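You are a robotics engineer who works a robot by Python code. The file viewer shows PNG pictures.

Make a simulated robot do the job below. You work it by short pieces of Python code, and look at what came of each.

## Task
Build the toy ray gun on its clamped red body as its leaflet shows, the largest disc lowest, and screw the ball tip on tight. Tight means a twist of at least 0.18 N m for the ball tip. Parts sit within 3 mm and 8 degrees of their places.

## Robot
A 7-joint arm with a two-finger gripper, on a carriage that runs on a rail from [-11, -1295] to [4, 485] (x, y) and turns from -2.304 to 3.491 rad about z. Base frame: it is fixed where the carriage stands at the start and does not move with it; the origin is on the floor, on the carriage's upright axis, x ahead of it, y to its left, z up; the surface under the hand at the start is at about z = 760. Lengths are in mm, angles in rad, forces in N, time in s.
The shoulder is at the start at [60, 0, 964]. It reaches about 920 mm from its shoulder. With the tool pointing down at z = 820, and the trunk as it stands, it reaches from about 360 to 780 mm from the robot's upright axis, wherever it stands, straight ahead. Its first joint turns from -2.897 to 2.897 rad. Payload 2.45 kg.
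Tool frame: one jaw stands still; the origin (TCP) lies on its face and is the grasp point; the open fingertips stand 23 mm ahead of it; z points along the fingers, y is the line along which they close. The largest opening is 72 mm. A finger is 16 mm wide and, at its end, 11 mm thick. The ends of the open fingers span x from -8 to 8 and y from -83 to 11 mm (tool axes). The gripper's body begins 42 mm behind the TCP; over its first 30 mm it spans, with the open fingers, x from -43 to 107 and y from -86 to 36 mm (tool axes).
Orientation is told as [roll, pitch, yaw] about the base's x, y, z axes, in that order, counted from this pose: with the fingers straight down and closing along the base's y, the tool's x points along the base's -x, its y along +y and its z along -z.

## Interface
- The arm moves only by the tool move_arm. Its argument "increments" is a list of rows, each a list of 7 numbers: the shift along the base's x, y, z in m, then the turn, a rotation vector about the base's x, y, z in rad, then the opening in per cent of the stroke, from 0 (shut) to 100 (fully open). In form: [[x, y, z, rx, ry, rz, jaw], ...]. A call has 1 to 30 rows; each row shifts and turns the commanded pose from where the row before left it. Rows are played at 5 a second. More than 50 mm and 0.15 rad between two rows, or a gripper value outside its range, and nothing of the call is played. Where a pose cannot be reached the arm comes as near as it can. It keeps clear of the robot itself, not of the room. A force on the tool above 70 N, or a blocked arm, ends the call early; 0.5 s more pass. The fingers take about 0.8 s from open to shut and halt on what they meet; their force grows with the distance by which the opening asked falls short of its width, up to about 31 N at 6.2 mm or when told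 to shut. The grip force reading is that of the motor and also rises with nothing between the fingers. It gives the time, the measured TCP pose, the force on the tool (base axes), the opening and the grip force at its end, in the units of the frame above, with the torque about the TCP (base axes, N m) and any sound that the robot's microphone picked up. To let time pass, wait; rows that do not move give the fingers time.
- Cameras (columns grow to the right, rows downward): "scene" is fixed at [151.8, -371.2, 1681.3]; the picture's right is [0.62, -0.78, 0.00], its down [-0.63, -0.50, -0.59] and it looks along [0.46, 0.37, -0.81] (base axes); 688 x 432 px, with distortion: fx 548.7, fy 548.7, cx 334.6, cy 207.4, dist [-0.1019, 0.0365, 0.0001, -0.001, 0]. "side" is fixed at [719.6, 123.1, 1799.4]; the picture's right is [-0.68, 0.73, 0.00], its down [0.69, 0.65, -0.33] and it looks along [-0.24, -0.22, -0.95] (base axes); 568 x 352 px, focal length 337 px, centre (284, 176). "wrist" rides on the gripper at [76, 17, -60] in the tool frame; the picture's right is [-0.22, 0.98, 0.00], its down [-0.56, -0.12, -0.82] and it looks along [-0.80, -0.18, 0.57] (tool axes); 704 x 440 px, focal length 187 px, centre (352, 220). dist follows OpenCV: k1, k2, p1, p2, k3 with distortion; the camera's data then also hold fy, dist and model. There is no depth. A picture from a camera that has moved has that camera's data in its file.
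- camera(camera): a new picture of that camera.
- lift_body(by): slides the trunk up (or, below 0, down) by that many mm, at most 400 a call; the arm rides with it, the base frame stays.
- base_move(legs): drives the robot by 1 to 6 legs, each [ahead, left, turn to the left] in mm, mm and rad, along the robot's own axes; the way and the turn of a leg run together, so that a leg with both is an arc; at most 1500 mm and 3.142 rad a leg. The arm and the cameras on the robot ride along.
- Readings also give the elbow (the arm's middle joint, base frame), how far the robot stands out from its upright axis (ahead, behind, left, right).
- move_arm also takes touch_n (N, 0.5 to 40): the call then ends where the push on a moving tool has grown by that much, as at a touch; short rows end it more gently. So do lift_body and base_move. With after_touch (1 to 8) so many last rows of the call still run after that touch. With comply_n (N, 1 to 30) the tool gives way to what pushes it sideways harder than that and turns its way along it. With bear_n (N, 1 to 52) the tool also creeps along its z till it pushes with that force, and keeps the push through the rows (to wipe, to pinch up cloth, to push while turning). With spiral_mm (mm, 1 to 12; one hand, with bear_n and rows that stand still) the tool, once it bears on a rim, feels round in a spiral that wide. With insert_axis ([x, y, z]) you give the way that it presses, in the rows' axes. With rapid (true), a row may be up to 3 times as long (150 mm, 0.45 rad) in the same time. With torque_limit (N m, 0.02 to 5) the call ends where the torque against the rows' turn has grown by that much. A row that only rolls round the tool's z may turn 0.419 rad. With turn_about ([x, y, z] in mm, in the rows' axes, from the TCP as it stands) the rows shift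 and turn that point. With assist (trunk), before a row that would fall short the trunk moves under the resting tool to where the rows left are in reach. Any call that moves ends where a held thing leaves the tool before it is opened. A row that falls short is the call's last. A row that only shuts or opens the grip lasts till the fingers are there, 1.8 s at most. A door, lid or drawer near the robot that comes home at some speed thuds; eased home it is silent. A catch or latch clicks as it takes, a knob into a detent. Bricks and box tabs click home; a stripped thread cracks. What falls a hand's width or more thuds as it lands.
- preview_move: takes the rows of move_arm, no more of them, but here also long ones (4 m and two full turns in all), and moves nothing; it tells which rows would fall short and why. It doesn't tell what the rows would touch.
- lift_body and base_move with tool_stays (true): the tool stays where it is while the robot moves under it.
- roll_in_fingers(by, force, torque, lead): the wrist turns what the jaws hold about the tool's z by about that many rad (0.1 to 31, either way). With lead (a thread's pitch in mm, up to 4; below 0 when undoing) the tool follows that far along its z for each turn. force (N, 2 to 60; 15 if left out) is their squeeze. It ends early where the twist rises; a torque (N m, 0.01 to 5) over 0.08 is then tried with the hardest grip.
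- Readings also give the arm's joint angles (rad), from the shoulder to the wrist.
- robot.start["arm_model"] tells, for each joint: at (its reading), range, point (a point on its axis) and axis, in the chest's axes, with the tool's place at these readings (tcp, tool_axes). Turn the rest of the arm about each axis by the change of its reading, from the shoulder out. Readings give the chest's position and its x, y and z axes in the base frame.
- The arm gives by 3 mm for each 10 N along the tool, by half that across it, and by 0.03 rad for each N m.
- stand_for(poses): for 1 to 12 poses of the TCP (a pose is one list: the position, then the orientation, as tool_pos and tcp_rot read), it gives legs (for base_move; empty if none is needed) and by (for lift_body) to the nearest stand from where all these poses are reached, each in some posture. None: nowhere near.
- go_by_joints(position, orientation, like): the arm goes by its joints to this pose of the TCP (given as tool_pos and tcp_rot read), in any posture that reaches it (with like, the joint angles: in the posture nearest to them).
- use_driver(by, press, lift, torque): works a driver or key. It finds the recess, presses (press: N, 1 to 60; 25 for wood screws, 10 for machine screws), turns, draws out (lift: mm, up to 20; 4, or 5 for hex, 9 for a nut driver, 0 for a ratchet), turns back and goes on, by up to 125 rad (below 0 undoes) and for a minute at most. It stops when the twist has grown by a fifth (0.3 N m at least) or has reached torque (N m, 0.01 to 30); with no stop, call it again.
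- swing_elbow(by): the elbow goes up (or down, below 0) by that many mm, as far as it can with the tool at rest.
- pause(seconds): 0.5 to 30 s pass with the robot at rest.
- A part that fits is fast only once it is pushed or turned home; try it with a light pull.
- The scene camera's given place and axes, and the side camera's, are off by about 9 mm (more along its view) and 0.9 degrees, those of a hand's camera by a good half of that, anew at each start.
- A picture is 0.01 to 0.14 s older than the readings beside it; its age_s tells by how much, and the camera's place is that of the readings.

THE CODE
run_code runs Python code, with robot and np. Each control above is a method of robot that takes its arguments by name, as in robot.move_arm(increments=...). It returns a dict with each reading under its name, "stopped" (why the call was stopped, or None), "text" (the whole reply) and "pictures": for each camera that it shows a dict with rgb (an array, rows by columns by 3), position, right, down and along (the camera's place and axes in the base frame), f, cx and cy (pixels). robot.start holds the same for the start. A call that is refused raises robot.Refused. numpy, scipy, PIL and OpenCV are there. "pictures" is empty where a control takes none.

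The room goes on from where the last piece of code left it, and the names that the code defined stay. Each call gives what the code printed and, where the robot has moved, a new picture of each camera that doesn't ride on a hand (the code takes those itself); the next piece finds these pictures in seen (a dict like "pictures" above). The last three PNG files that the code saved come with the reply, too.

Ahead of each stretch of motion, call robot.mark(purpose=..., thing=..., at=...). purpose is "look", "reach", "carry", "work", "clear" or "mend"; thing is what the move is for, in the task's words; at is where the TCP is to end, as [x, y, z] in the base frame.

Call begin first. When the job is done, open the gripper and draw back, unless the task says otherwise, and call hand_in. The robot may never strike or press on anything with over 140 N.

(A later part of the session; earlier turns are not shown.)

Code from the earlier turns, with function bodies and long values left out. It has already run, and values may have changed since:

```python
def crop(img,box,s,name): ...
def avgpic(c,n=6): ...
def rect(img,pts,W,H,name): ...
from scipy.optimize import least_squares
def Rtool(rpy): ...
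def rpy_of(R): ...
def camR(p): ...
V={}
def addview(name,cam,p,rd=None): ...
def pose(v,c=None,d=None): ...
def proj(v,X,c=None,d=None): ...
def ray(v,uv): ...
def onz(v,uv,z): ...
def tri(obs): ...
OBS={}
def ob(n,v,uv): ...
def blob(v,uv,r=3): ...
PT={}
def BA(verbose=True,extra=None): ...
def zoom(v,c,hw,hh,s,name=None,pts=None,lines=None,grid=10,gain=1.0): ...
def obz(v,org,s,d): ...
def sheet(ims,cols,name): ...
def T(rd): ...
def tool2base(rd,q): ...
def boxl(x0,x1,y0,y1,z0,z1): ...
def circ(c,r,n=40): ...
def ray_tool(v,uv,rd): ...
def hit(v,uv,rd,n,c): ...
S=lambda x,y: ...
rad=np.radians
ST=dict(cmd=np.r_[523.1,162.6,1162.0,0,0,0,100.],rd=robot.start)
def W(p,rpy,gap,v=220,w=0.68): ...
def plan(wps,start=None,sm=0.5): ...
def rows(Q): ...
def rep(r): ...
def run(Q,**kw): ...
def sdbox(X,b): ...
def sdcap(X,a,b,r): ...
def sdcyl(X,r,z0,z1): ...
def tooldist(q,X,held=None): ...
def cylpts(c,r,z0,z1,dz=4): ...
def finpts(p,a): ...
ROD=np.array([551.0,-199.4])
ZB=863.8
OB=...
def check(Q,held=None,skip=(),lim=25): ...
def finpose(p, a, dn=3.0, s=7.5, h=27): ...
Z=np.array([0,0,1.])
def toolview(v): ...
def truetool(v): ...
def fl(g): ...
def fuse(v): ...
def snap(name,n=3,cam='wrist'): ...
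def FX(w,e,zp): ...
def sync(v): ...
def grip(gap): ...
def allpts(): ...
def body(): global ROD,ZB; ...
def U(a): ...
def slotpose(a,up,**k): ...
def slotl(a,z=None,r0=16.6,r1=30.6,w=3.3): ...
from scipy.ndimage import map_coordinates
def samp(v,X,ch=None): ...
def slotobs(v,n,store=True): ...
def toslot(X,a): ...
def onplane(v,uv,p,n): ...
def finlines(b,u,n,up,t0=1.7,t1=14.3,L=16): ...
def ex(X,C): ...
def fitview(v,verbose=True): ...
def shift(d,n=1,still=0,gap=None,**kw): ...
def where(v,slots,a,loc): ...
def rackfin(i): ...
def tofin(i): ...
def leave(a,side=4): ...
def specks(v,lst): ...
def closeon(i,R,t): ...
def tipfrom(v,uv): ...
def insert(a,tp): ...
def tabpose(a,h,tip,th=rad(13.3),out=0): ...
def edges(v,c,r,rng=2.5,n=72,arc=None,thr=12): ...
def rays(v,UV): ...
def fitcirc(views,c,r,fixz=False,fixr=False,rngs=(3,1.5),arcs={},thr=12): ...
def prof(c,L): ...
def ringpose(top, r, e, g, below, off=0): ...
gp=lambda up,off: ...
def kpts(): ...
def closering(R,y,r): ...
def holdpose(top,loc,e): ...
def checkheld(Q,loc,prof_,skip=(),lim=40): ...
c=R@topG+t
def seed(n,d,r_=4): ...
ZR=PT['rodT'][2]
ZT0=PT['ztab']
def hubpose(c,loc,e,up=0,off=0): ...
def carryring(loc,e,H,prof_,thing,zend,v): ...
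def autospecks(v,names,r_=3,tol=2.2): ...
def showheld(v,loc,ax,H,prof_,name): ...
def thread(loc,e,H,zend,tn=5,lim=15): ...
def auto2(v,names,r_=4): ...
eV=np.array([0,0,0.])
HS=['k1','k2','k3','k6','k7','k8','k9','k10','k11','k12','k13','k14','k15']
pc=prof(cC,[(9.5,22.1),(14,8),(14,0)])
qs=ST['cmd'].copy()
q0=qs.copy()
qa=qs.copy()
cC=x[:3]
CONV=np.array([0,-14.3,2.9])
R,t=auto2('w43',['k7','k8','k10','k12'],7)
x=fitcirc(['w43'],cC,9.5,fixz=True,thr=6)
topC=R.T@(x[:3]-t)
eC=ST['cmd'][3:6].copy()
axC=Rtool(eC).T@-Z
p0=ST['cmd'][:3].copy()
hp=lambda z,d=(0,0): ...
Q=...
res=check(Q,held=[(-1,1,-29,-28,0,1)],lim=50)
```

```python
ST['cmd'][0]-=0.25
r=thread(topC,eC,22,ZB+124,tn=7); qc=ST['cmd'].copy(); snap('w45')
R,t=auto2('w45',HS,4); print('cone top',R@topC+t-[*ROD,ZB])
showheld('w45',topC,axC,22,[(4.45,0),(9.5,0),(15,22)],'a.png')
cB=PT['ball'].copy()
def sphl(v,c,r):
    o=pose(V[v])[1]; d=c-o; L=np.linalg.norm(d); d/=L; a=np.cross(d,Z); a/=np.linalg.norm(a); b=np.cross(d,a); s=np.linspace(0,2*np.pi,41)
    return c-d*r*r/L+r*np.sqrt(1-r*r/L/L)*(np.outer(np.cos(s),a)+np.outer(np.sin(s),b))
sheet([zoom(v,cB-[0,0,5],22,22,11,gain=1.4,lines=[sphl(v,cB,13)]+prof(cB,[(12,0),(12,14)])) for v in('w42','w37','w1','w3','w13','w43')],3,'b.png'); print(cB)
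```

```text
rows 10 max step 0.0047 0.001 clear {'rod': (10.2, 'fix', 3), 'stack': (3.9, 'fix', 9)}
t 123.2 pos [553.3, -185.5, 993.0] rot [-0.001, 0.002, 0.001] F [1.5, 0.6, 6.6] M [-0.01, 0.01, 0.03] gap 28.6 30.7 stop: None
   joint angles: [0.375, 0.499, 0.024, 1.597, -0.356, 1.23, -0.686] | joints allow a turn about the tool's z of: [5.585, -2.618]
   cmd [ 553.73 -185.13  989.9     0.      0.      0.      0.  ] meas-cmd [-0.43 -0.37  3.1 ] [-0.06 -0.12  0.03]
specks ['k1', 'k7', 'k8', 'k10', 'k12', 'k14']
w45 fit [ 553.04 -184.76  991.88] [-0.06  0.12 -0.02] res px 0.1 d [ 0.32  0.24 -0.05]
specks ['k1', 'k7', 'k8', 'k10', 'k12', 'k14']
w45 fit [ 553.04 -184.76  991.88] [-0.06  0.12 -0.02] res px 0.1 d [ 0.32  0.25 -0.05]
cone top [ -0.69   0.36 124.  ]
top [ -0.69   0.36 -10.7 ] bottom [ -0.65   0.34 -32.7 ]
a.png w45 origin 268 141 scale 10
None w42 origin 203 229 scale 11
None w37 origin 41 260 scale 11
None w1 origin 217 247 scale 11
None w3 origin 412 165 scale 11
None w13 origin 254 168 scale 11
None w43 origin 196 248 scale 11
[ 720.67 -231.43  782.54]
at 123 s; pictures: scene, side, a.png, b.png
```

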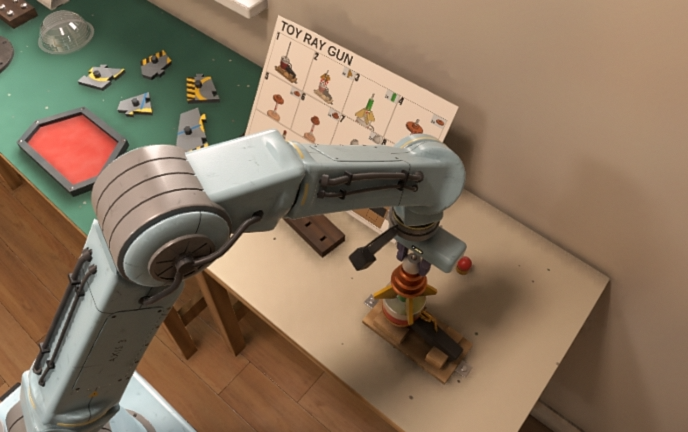

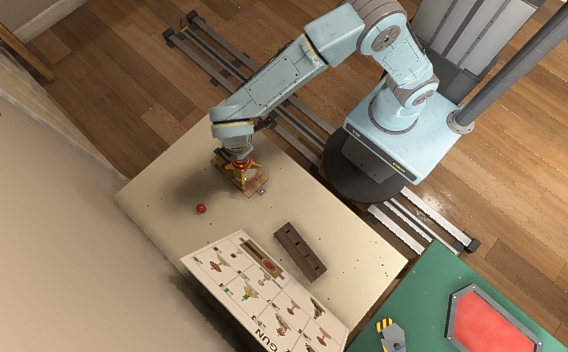

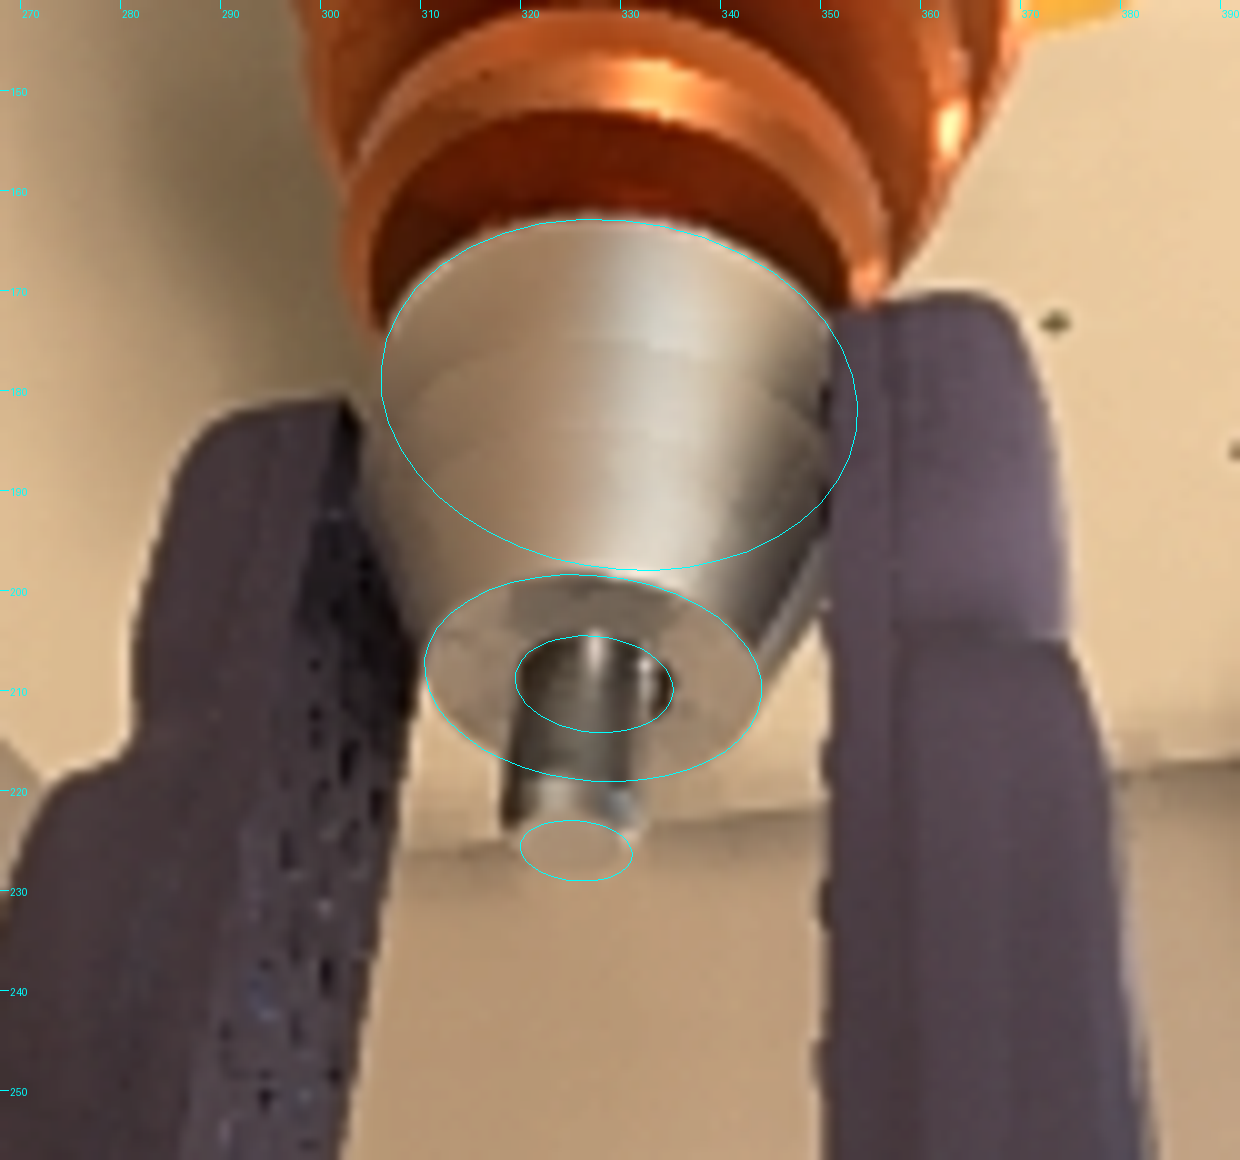

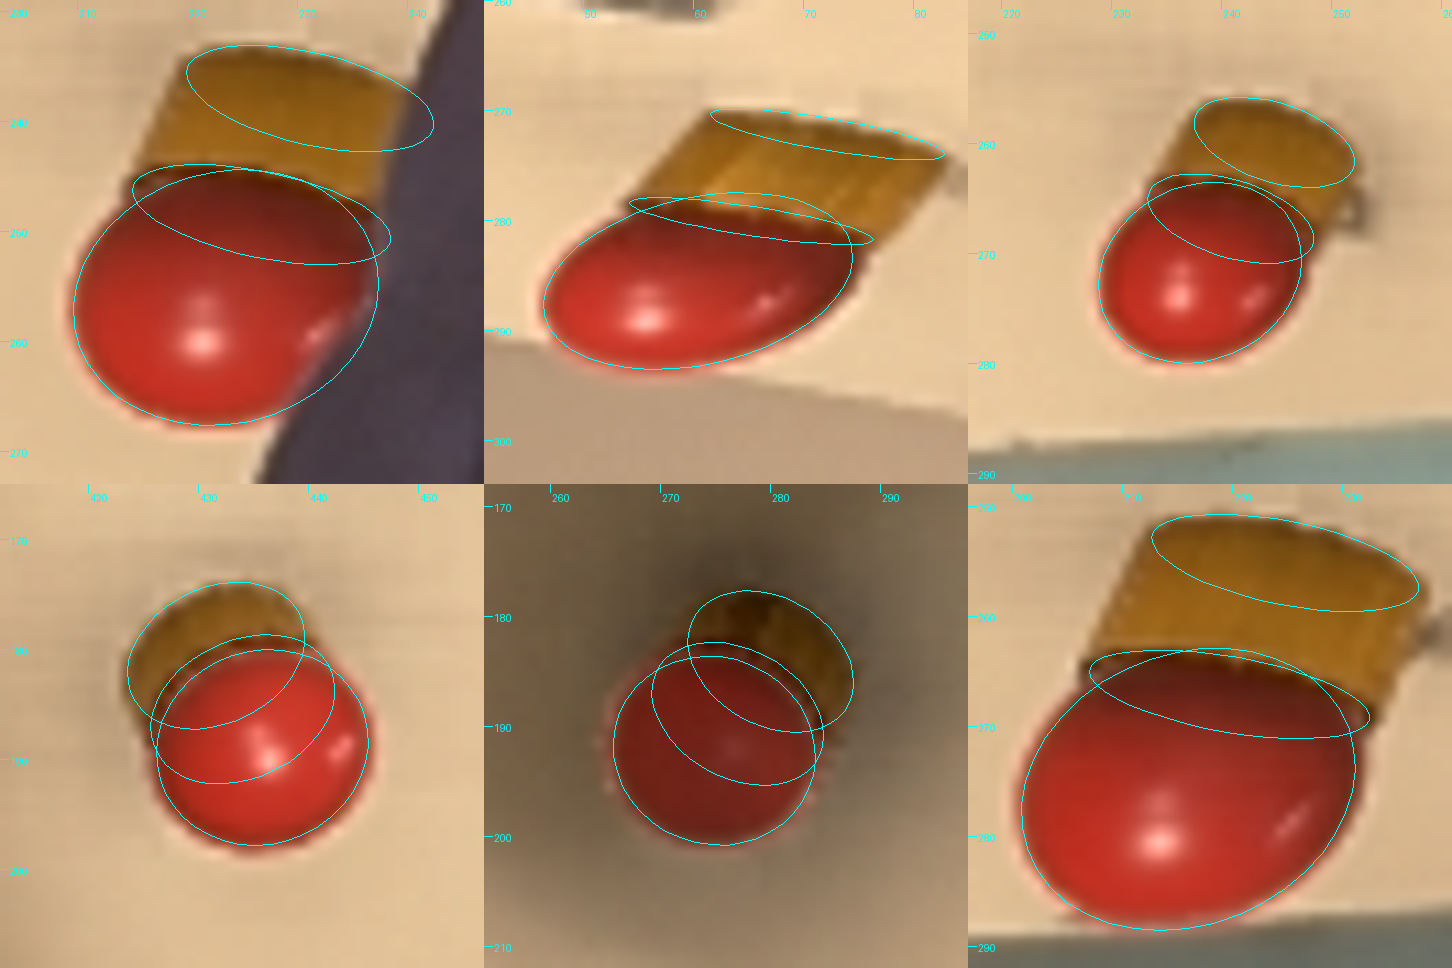

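```python
OB['stack']=np.vstack([OB['stack'],cylpts(ROD,15,ZB+102,ZB+111),cylpts(ROD,12,ZB+111,ZB+118),cylpts(ROD,9.5,ZB+118,ZB+124)])
OB['ball']=np.vstack([cylpts(cB,13,760,787),cylpts(cB,9,787,795.6)])
eB=np.array([0,0,rad(50)]); BALV=np.array([0,-12.4,2.5])   # ball's centre in tool axes
qs=ST['cmd'].copy(); p0=qs[:3].copy(); q0=qs.copy(); q0[6]=44/.72
Q=plan([W(p0+[2,3,4],eV,44,v=30),W(p0+[12,6,12],eV,44,v=80),W(p0+[40,8,16],[0,0,rad(3)],44,v=130),W(p0+[135,-15,-15],[0,0,rad(22)],43),W(*hubpose(cB,BALV,eB,80,6),42),W(*hubpose(cB,BALV,eB,36,5),42,v=130)],start=q0,sm=.4)
res=check(Q,lim=60); print(tooldist(np.r_[hubpose(cB,BALV,eB)[0],eB,50],np.vstack([OB[k] for k in('leaf','body','pA','pD')])))
Qp=np.vstack([Q,np.r_[hubpose(cB,BALV,eB)[0],eB,50]])
txt=robot.preview_move(increments=[[float(x) for x in r] for r in rows(Qp)])['text']; print(txt)
print('table back edge',onz('sc',(609,279),ZT0),onz('sc',(438,174),ZT0))
assert res['rod'][0]>5 and 'every row' in txt
robot.mark(purpose='clear',thing='grey cone',at=[float(x) for x in p0])
qa=qs.copy(); qa[2]-=2.6; run(np.array([qa,qs,q0]))
robot.mark(purpose='reach',thing='ball tip',at=[float(x) for x in hubpose(cB,BALV,eB)[0]])
run(Q); snap('w46')
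auto2('w46',['k7','k8','k10','k11','k12','k6','k1'],6)
zoom('w46',(352,220),352,220,2.2,'a.png',pts=kpts(),grid=50)
zoom('w46',cB-[0,0,5],36,36,14,'b.png',gain=1.4,lines=[sphl('w46',cB,13)]+prof(cB,[(12.5,0),(12.5,14.5)]));
```

```text
rows 13 max step 0.0386 0.131 clear {'rod': (10.8, 'fix', 0), 'pA': (59.5, 'fix', 0), 'pB': (59.5, 'fix', 0), 'stack': (-0.0, 'fix', 0), 'ball': (8.8, 'fix', 12), 'pD': (40.9, 'cam', 12)}
(np.float64(45.89419653767848), 'cam')
every row is in reach
table back edge [ 887.85 -470.28  759.53] [891.07 -63.34 759.53]
t 123.9 pos [553.2, -185.6, 992.8] rot [-0.001, 0.002, 0.001] F [0.0, 0.1, -0.3] M [0.01, -0.02, -0.05] gap 43.9 0.0 stop: None
   joint angles: [0.375, 0.499, 0.024, 1.597, -0.356, 1.232, -0.686] | joints allow a turn about the tool's z of: [5.585, -2.618]
   cmd [ 553.04 -184.76  991.88   -0.      0.     -0.     61.11] meas-cmd [ 0.16 -0.84  0.92] [-0.   -0.    0.07]
t 126.9 pos [708.2, -218.7, 822.5] rot [0.003, 0.001, 0.876] F [-0.1, 1.0, -0.4] M [-0.03, -0.02, 0.03] gap 40.6 0.0 stop: None
   joint angles: [0.405, 1.103, 0.194, 0.944, -0.559, 1.312, -1.475] | joints allow a turn about the tool's z of: [5.411, -1.745]
   cmd [ 707.34 -220.25  821.04    0.      0.      0.87   58.33] meas-cmd [0.86 1.55 1.46] [0.17 0.06 0.19]
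specks ['k7', 'k8']
w46 fit [ 708.04 -219.7   821.61] [ 0.14  0.1  50.18] res px 0.02 d [-0.01 -0.37 -0.69]
specks ['k7', 'k8']
w46 fit [ 708.04 -219.7   821.61] [ 0.14  0.1  50.18] res px 0.02 d [-0.01 -0.37 -0.69]
a.png w46 origin 0 0 scale 2.2
b.png w46 origin 291 127 scale 14
at 127 s; pictures: scene, side, a.png, b.png
```

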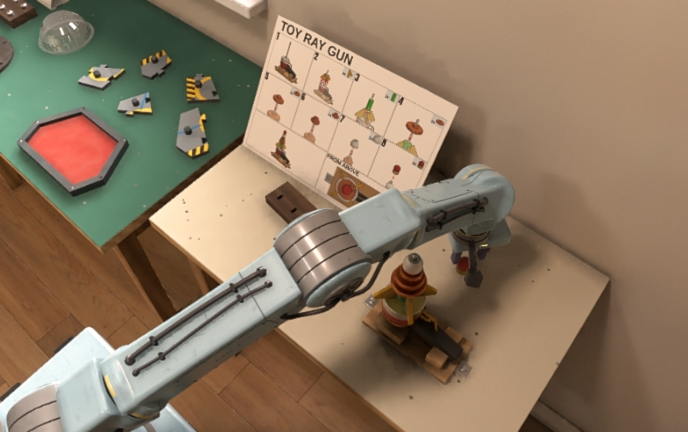

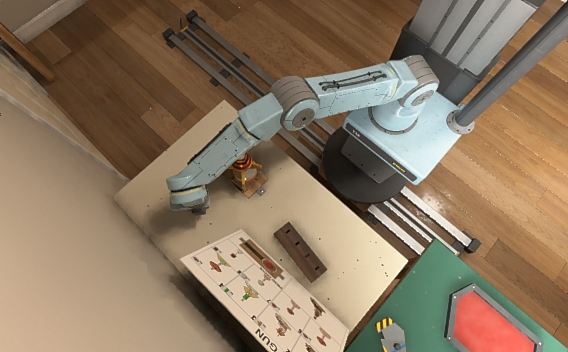

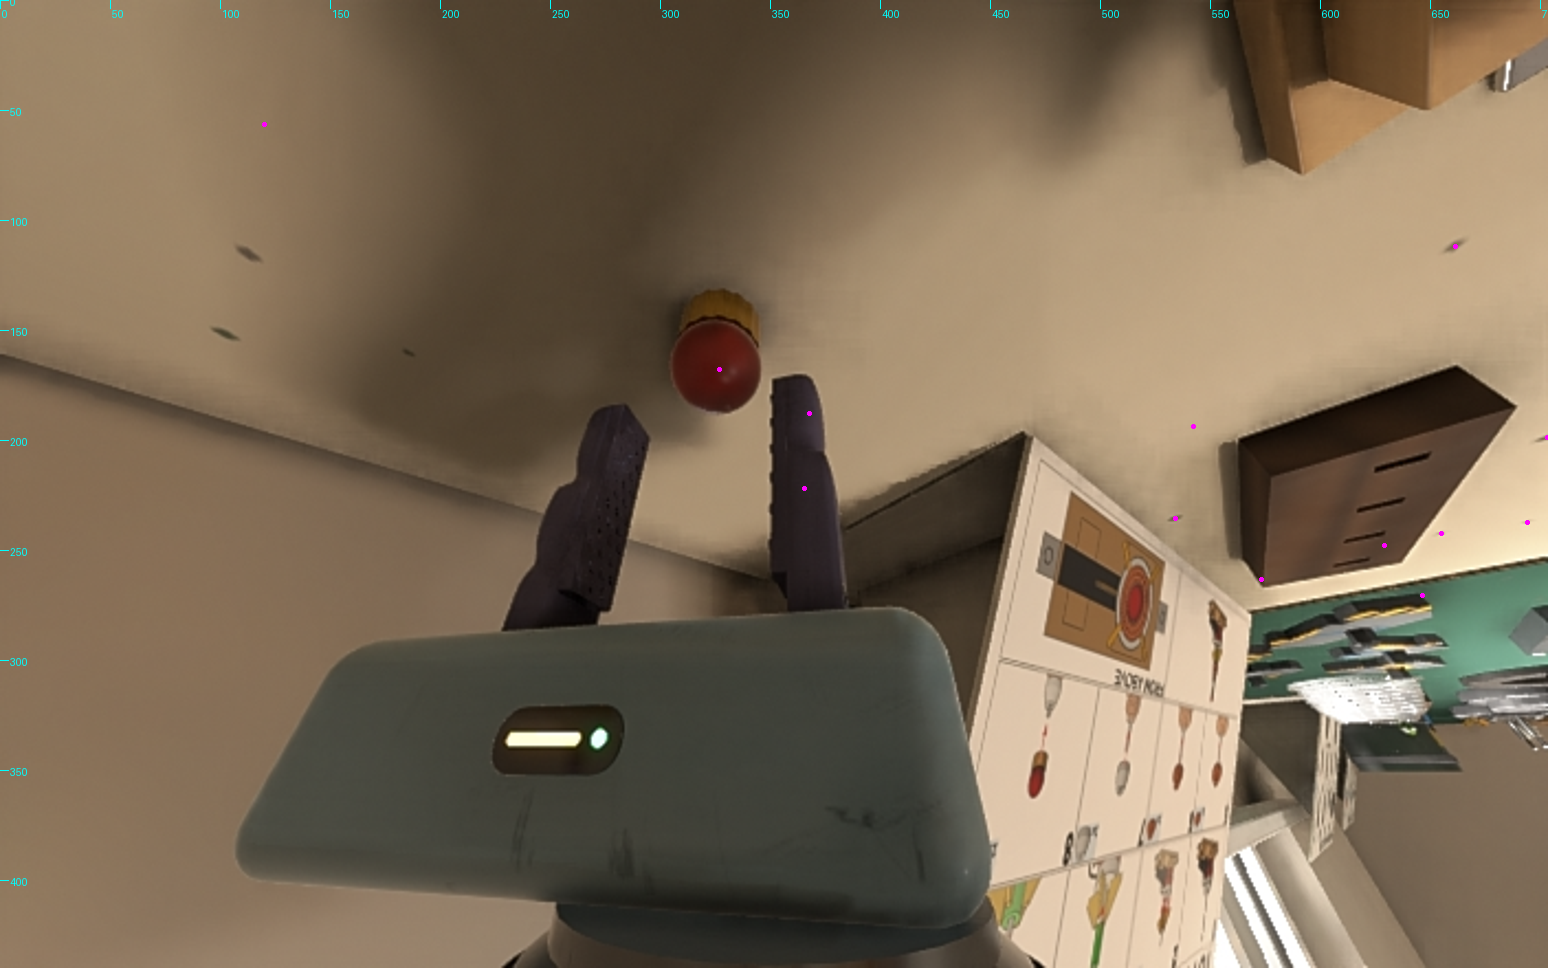

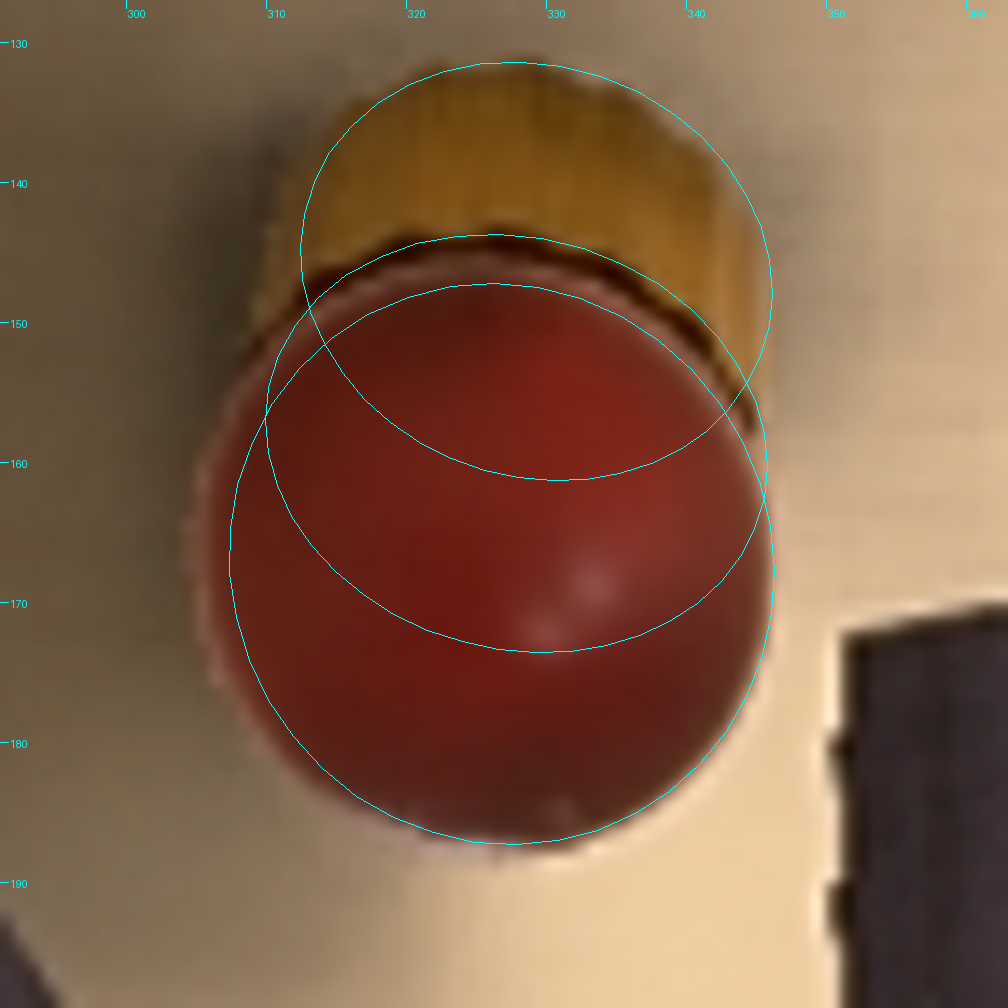

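```python
seed('k20',dict(w13=(426,387),w3=(895,525),w42=(431,584)),3); seed('k21',dict(w13=(407,421),w3=(919,549),w42=(465,604)),3)
for n in('k20','k21'): 
    print([onz(v,uv,ZT0) for v,uv in OBS[n].items()]); PT[n]=tri(OBS[n]); print(PT[n])
    s=least_squares(lambda x:np.concatenate([proj(v,np.r_[x,ZT0])[0]-uv for v,uv in OBS[n].items()]),PT[n][:2]); PT[n]=np.r_[s.x,ZT0]
specks('w46',[('k20',9),('k21',9)]); fitview('w46'); sync('w46')
def sphedges(v,c,r,rng,thr=12):
    L=sphl(v,c,r)[:-1]; uv=proj(v,L); m0=proj(v,c)[0]; im=V[v]['p']['rgb'].astype(float); s=np.arange(-rng,rng+.01,.1); out=[]
    for p in uv:
        m=(p-m0)/np.linalg.norm(p-m0)
        f=lambda o:np.array([map_coordinates(im[...,k],[p[1]+(s+o)*m[1]-.5,p[0]+(s+o)*m[0]-.5],order=1) for k in range(3)])
        g=np.linalg.norm(f(.6)-f(-.6),axis=0); i=g.argmax()
        if g[i]>thr and 2<i<len(s)-3:
            w=np.clip(g-.6*g[i],0,None)*(abs(s-s[i])<1.2); out.append(p+m*(w@s)/w.sum())
    return np.array(out)
def fitsph(views,c,r,fixz=False,fixr=False,rngs=(3,1.6)):
    x=np.r_[c,r].astype(float); x0=x.copy()
    for rng in rngs:
        RY=[rays(v,sphedges(v,x[:3],x[3],rng)) for v in views]
        f=lambda x:np.r_[np.concatenate([(np.linalg.norm(np.cross(d,x[:3]-o),axis=1)-x[3])*120/np.linalg.norm(x[:3]-o) for o,d in RY]),(x[2]-x0[2])*(100 if fixz else .01),(x[3]-x0[3])*(100 if fixr else .01)]
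        s=least_squares(f,x,loss='cauchy',f_scale=.15); x=s.x
    print('sphere',x,len(s.fun),(abs(s.fun)<.2).mean().round(2)); return x
B=fitsph(['w46','w43','w42','w3','w1','w37','w44'],cB+[.5,-.5,0],13.6)
Bq=fitsph(['w46'],B[:3],B[3],fixz=True)
zoom('w46',cB-[0,0,5],36,36,12,'b.png',gain=1.4,lines=[sphl('w46',Bq[:3],Bq[3])]+prof(Bq,[(13,0),(13,14)]));
```

```text
[array([ 786.04, -353.8 ,  759.53]), array([ 786.4 , -354.47,  759.53]), array([ 785.57, -353.66,  759.53])]
[ 786.12 -354.12  759.49]
[array([ 829.46, -365.83,  759.53]), array([ 829.76, -366.16,  759.53]), array([ 828.54, -365.6 ,  759.53])]
[ 829.28 -365.96  759.58]
k20 [-0.08  0.69]; k21 [-0.23  0.66]; 
w46 fit [ 707.97 -219.8   821.36] [ 0.21  0.09 50.15] res px 0.1 d [-0.06 -0.49 -0.92]
sphere [ 721.18 -231.89  781.68   13.63] 239 0.69
sphere [ 720.51 -232.09  781.68   13.72] 38 0.5
b.png w46 origin 291 127 scale 12
at 127 s; pictures: b.png
```

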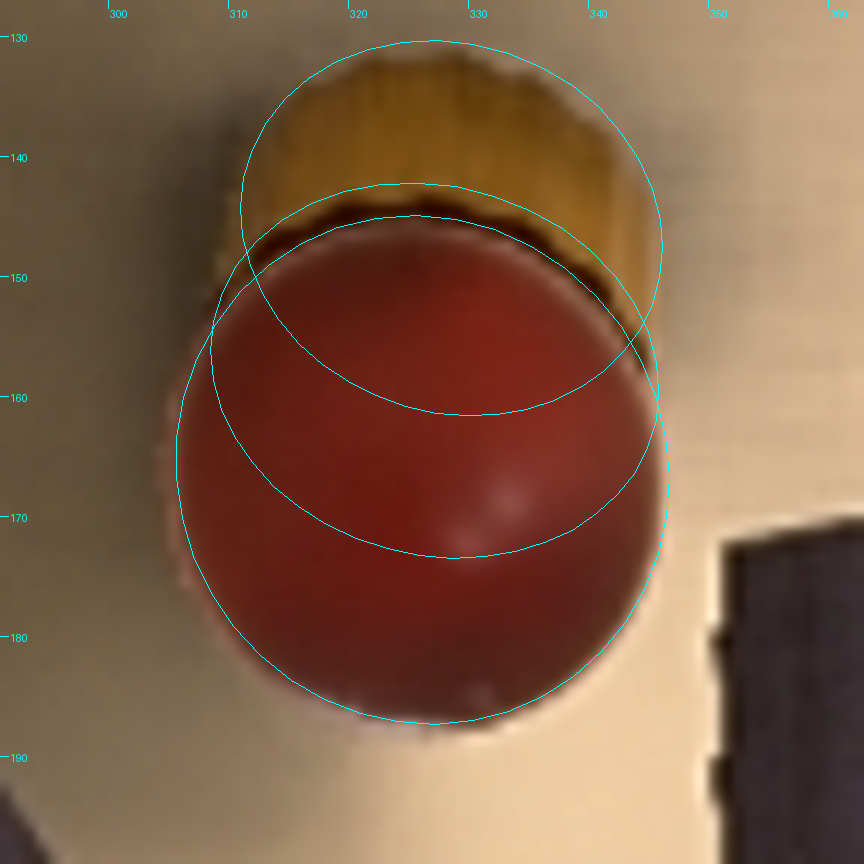

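```python
cB=np.array([721.1,-231.9,781.9]); BALV=np.array([0,-13.0,3.2])
Q=plan([W(*hubpose(cB,BALV,eB,12,4),41,v=60),W(*hubpose(cB,BALV,eB,2,2.2),37,v=35),W(*hubpose(cB,BALV,eB,0,0.6),34,v=12)],sm=.3); check(Q)
run(Q); r=grip(0); snap('w47'); specks('w47',[('k20',9),('k21',9),('k8',8)]); R,t=fitview('w47'); sync('w47')
x=fitsph(['w47'],cB,13.63,fixz=True)
ballT=R.T@(x[:3]-t); eBg=ST['cmd'][3:6].copy(); axB=R.T@-Z; print(ballT,BALV)
zoom('w47',(352,220),352,220,2.2,'a.png',pts=kpts(),grid=50)
sheet([zoom('w47',(330,195),32,42,12,lines=L,gain=1.6) for L in(None,[sphl('w47',x[:3],13.63)]+prof(x,[(12.6,0),(12.6,14)]))],2,'b.png')
```

```text
rows 6 max step 0.0111 0.002 clear {'ball': (0.0, 'fix', 5)}
t 128.7 pos [711.6, -223.8, 784.6] rot [0.002, 0.001, 0.865] F [0.1, -0.7, 0.0] M [0.01, 0.0, -0.04] gap 35.2 0.1 stop: None
   joint angles: [0.405, 1.162, 0.188, 0.925, -0.55, 1.258, -1.447] | joints allow a turn about the tool's z of: [5.236, -1.745]
   cmd [ 710.68 -223.16  785.1     0.      0.      0.87   47.22] meas-cmd [ 0.92 -0.64 -0.5 ] [ 0.11  0.06 -0.44]
t 129.5 pos [711.5, -223.8, 784.8] rot [0.0, 0.001, 0.865] F [0.0, -0.4, 0.1] M [-0.05, -0.01, -0.03] gap 25.6 31.2 stop: None
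   mean force: [0.16, 0.18, -0.03] | joint angles: [0.405, 1.162, 0.188, 0.927, -0.55, 1.258, -1.447] | joints allow a turn about the tool's z of: [5.236, -1.745]
   cmd [ 710.68 -223.16  785.1     0.      0.      0.87    0.  ] meas-cmd [ 0.82 -0.64 -0.3 ] [ 0.    0.06 -0.44]
k20 [-0.72 -0.55]; k21 [-0.89 -0.49]; numpy/_core/fromnumeric.py:3860: RuntimeWarning: Mean of empty slice.
  return _methods._mean(a, axis=axis, dtype=dtype,
numpy/_core/_methods.py:144: RuntimeWarning: invalid value encountered in scalar divide
  ret = ret.dtype.type(ret / rcount)
Traceback (most recent call last):
  File "code73", line 4, in <module>
    run(Q); r=grip(0); snap('w47'); specks('w47',[('k20',9),('k21',9),('k8',8)]); R,t=fitview('w47'); sync('w47')
                                    ~~~~~~^^^^^^^^^^^^^^^^^^^^^^^^^^^^^^^^^^^^^^
  File "code32", line 4, in specks
    q=proj(v,PT[n])[0]; b=blob(v,q,r_); ob(n,v,b); print(n,b-q,end='; ')
                          ~~~~^^^^^^^^
  File "code3", line 54, in blob
    bg=np.median(w); wt=np.clip(bg-w-0.15*(bg-w.min()),0,None)*(np.hypot(xx-uv[0],yy-uv[1])<=r)
                                              ~~~~~^^
ValueError: zero-size array to reduction operation minimum which has no identity
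at 130 s; pictures: scene, side
```

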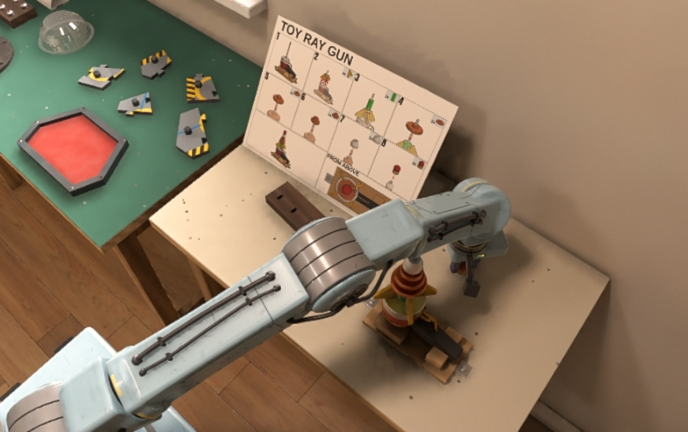

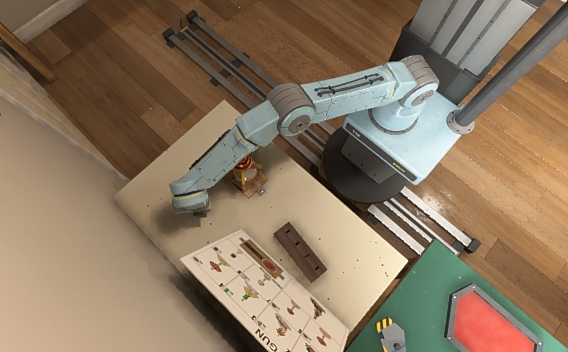

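```python
specks('w47',[('k7',5)]); R,t=fitview('w47'); sync('w47')
x=fitsph(['w47'],cB,13.63,fixz=True)
ballT=R.T@(x[:3]-t); eBg=ST['cmd'][3:6].copy(); axB=R.T@-Z; print(ballT,BALV)
zoom('w47',(352,220),352,220,2.2,'a.png',pts=kpts(),grid=50)
sheet([zoom('w47',(330,195),32,42,12,lines=L,gain=1.6) for L in(None,[sphl('w47',x[:3],13.63)]+prof(x,[(12.6,0),(12.6,14)]))],2,'b.png')
```

```text
k7 [-0.35  0.1 ]; 
w47 fit [ 711.24 -223.23  785.61] [ 0.01  0.12 49.67] res px 0.09 d [0.11 0.1  0.04]
sphere [ 720.27 -232.14  781.9    13.93] 32 0.59
[  0.94 -12.64   3.71] [  0.  -13.    3.2]
a.png w47 origin 0 0 scale 2.2
None w47 origin 298 153 scale 12
None w47 origin 298 153 scale 12
at 130 s; pictures: a.png, b.png
```

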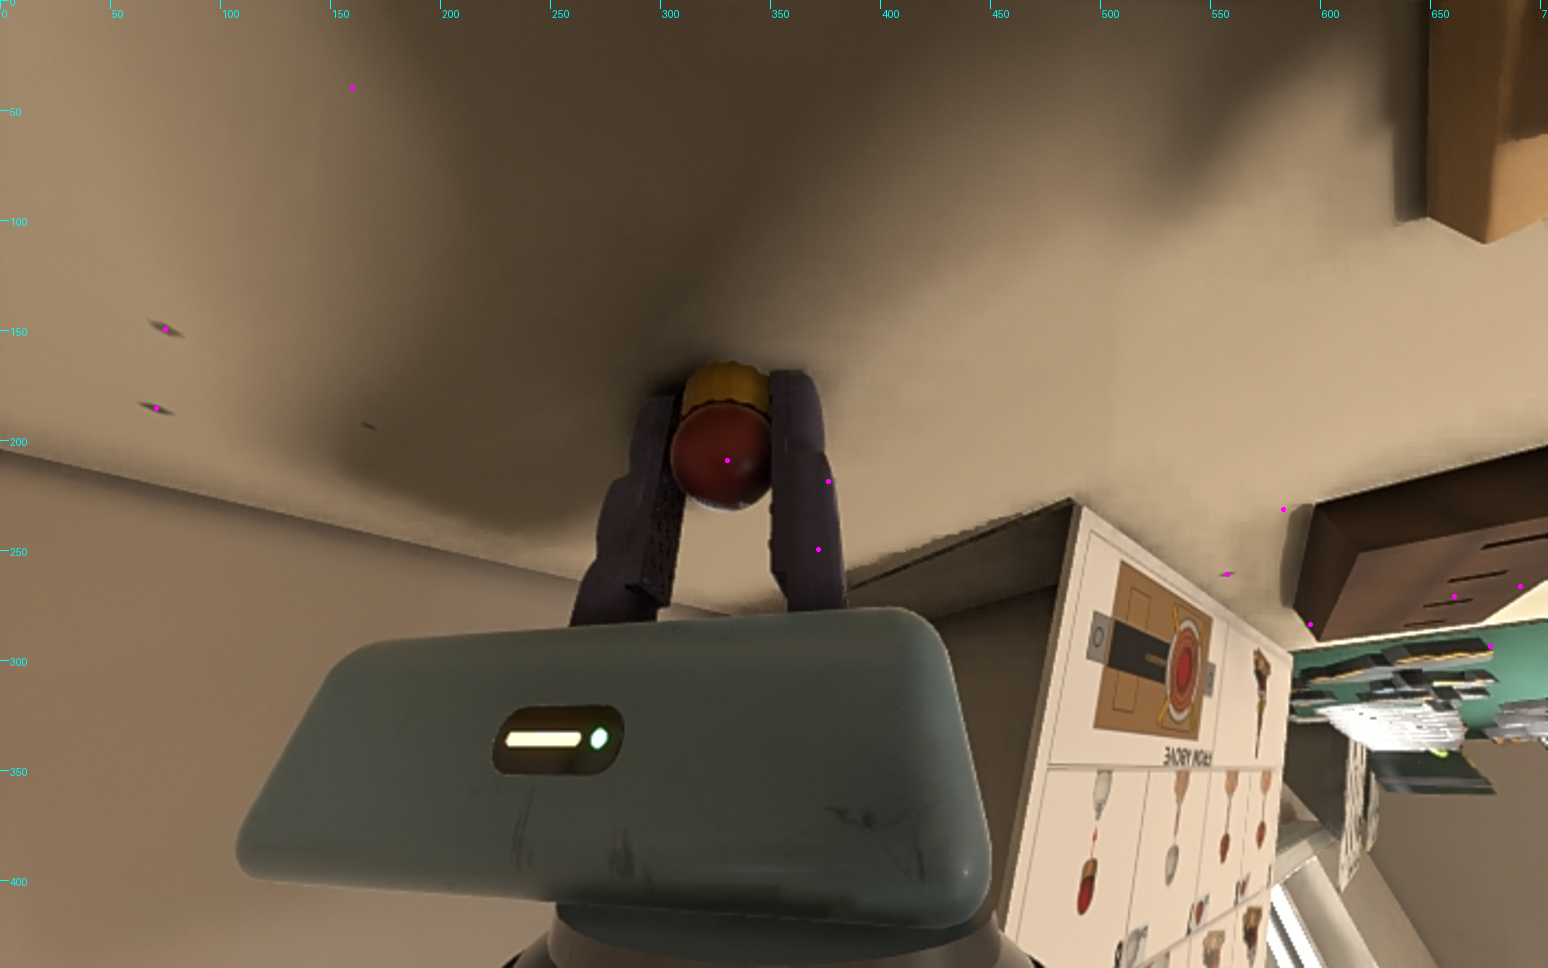

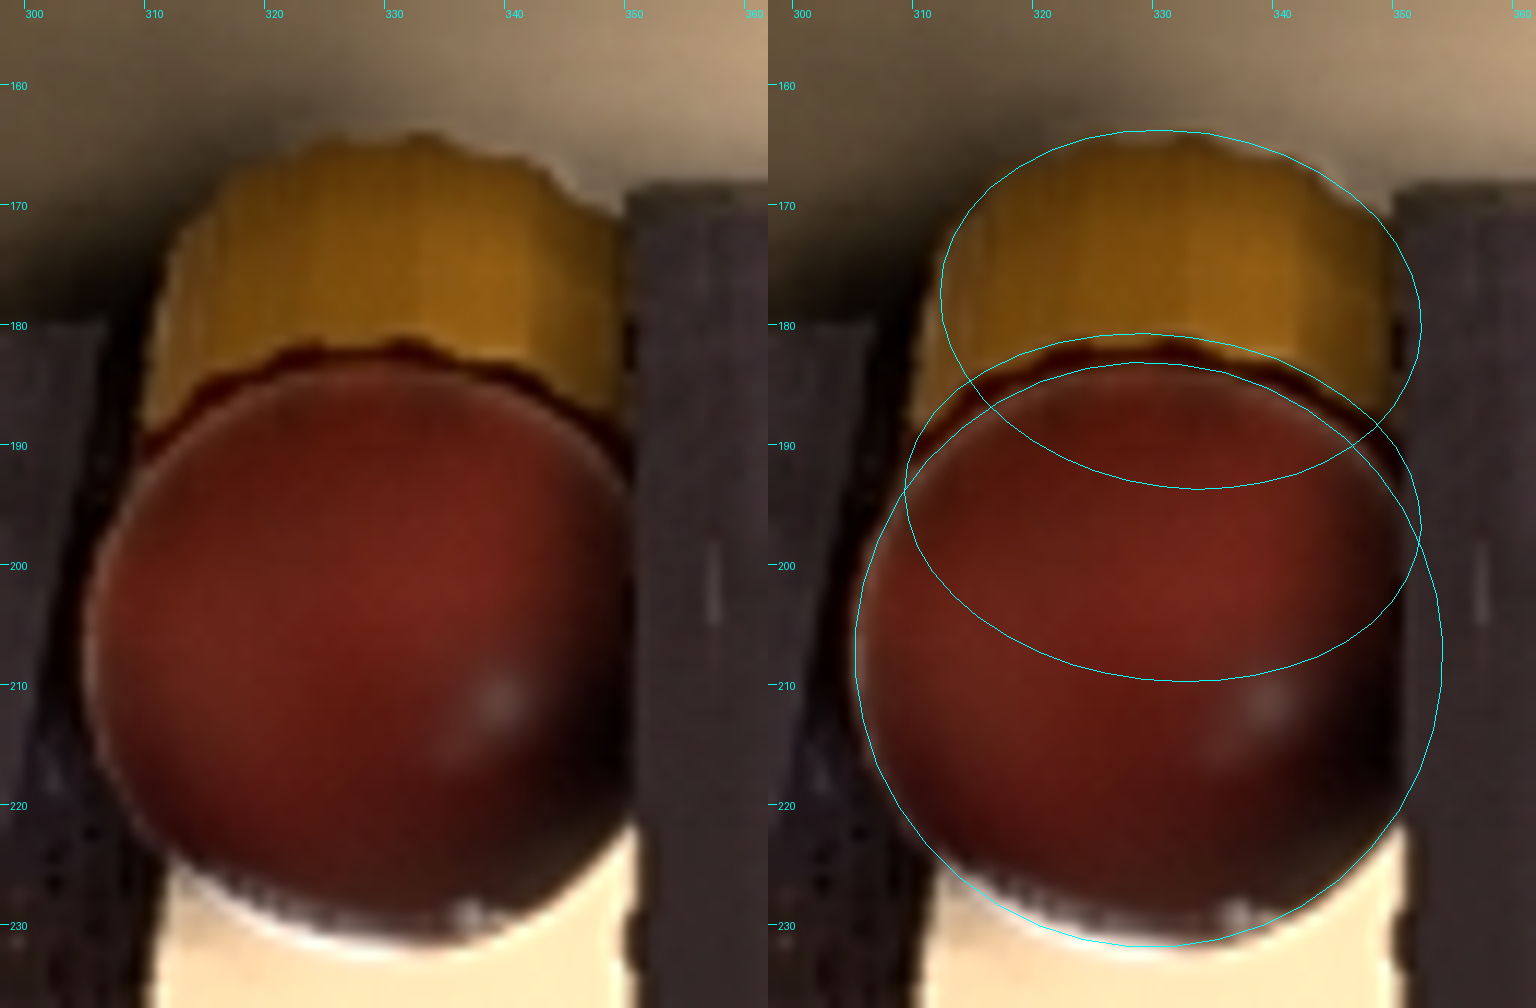

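```python
OB.pop('ball'); botT=np.array([0.6,-12.8,26.1]); p0=ST['cmd'][:3].copy()
eW=np.array([0,0,rad(120)])
hb=lambda z,d=(0,0),e=eW: holdpose([ROD[0]+d[0],ROD[1]+d[1],z],botT,e)
Q=plan([W(p0+25*Z,eBg,0,v=110),W(p0+[-35,6,140],[0,0,rad(72)],0),W(*hb(ZR+20,(45,-8),np.array([0,0,rad(105)])),0),W(*hb(ZR+18),0,v=130),W(*hb(ZR+6),0,v=60)])
res=check(Q,held=[(-1,1,-26,-25,0,1)],lim=50); rh=checkheld(Q,botT-[0,0,36],[(13.6,0,36)]); assert min(x[0] for x in res.values())>5
txt=robot.preview_move(increments=[[float(x) for x in r] for r in rows(Q)])['text']; print(txt); assert 'every row' in txt
robot.mark(purpose='carry',thing='ball tip',at=[float(x) for x in hb(ZR-2)[0]])
run(Q); snap('w48'); auto2('w48',['k1','k2','k3','k5','k6','k7','k8','k9','k10','k11','k13'],3)
R,t=truetool('w48'); c=R@botT+t; print('bottom',c-[*ROD,ZR]); x=fitsph(['w48'],R@ballT+t,13.93,fixr=True); print(R.T@(x[:3]-t))
zoom('w48',(352,220),352,220,2.2,'a.png',pts=kpts(),grid=50)
sheet([zoom('w48',(332,185),32,52,11,lines=L,gain=1.4) for L in(None,[sphl('w48',R@ballT+t,13.9),circ(c,12.6),circ(c+14*Z,12.6),circ([*ROD,ZR],3),circ([*ROD,ZB+124],4)])],2,'b.png')
```

```text
rows 14 max step 0.0396 0.133 clear {'pD': (45.3, 'cam', 0), 'stack': (20.1, 'fix', 13), 'rod': (14.6, 'fix', 13)}
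held {'stack': (16.7, 13), 'rod': (8.7, 13)}
every row is in reach
t 132.6 pos [541.2, -206.1, 1030.7] rot [-0.005, -0.001, 2.095] F [-0.3, 0.6, -0.2] M [0.01, 0.01, 0.03] gap 25.6 31.0 stop: None
   joint angles: [0.756, 0.496, 0.52, 1.543, -0.649, 1.384, -2.674] | joints allow a turn about the tool's z of: [6.283, -0.524]
   cmd [ 542.06 -205.41 1031.49    0.      0.      2.09    0.  ] meas-cmd [-0.86 -0.69 -0.79] [-0.29 -0.06  0.03]
code3:55: RuntimeWarning: invalid value encountered in divide
  uv=np.array([(wt*xx).sum(),(wt*yy).sum()])/wt.sum()
Traceback (most recent call last):
  File "code75", line 9, in <module>
    run(Q); snap('w48'); auto2('w48',['k1','k2','k3','k5','k6','k7','k8','k9','k10','k11','k13'],3)
                         ~~~~~^^^^^^^^^^^^^^^^^^^^^^^^^^^^^^^^^^^^^^^^^^^^^^^^^^^^^^^^^^^^^^^^^^^^^
  File "code59", line 4, in auto2
    autospecks(v,names,r_,4.5); R,t=autospecks(v,names,r_,2); sync(v); return R,t
    ~~~~~~~~~~^^^^^^^^^^^^^^^^
  File "code56", line 13, in autospecks
    b=blob(v,q,r_+(1 if n in('k13','k5') else 0))
  File "code3", line 52, in blob
    x0,y0=int(uv[0]),int(uv[1]); w=g[y0-r-1:y0+r+2,x0-r-1:x0+r+2]
          ~~~^^^^^^^
ValueError: cannot convert float NaN to integer
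at 133 s; pictures: scene, side
```

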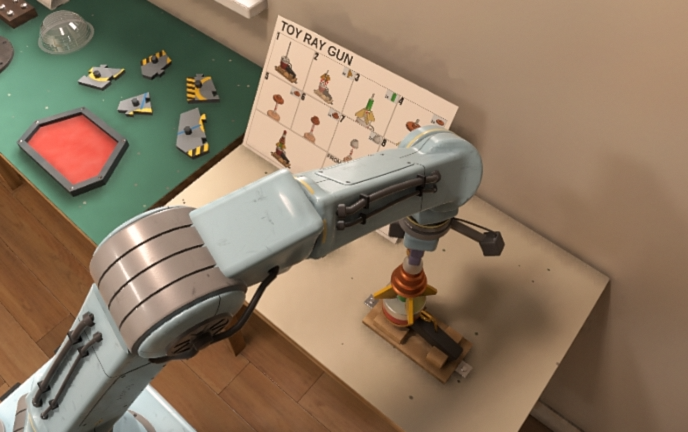

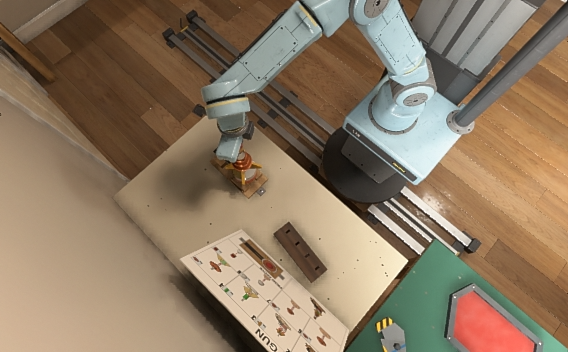

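```python
_blob=blob
def blob(v,uv,r=3):
    try:
        with np.errstate(all='ignore'): b=_blob(v,uv,r)
        return b if np.isfinite(b).all() else np.array([-99.,-99])
    except Exception: return np.array([-99.,-99])
auto2('w48',['k1','k2','k3','k5','k6','k7','k8','k9','k10','k11','k13'],3)
R,t=truetool('w48'); c=R@botT+t; print('bottom',c-[*ROD,ZR]); x=fitsph(['w48'],R@ballT+t,13.93,fixr=True); print(R.T@(x[:3]-t))
zoom('w48',(352,220),352,220,2.2,'a.png',pts=kpts(),grid=50)
sheet([zoom('w48',(332,185),32,52,11,lines=L,gain=1.4) for L in(None,[sphl('w48',R@ballT+t,13.9),circ(c,12.6),circ(c+14*Z,12.6),circ([*ROD,ZR],3),circ([*ROD,ZB+124],4),circ([*ROD,ZB+124],9.6)])],2,'b.png')
```

```text
specks ['k1', 'k7', 'k9', 'k10', 'k11']
w48 fit [ 541.2  -205.77 1032.09] [ -0.31  -0.17 120.07] res px 0.18 d [-0.26 -0.32  1.2 ]
specks ['k1', 'k7', 'k9', 'k10', 'k11']
w48 fit [ 541.24 -205.74 1032.01] [ -0.31  -0.17 120.09] res px 0.12 d [-0.2  -0.29  1.12]
bottom [-0.75 -0.17  6.59]
sphere [ 552.64 -200.44 1028.43   13.93] 32 0.62
[  1.14 -12.5    3.65]
a.png w48 origin 0 0 scale 2.2
None w48 origin 300 133 scale 11
None w48 origin 300 133 scale 11
at 133 s; pictures: a.png, b.png
```

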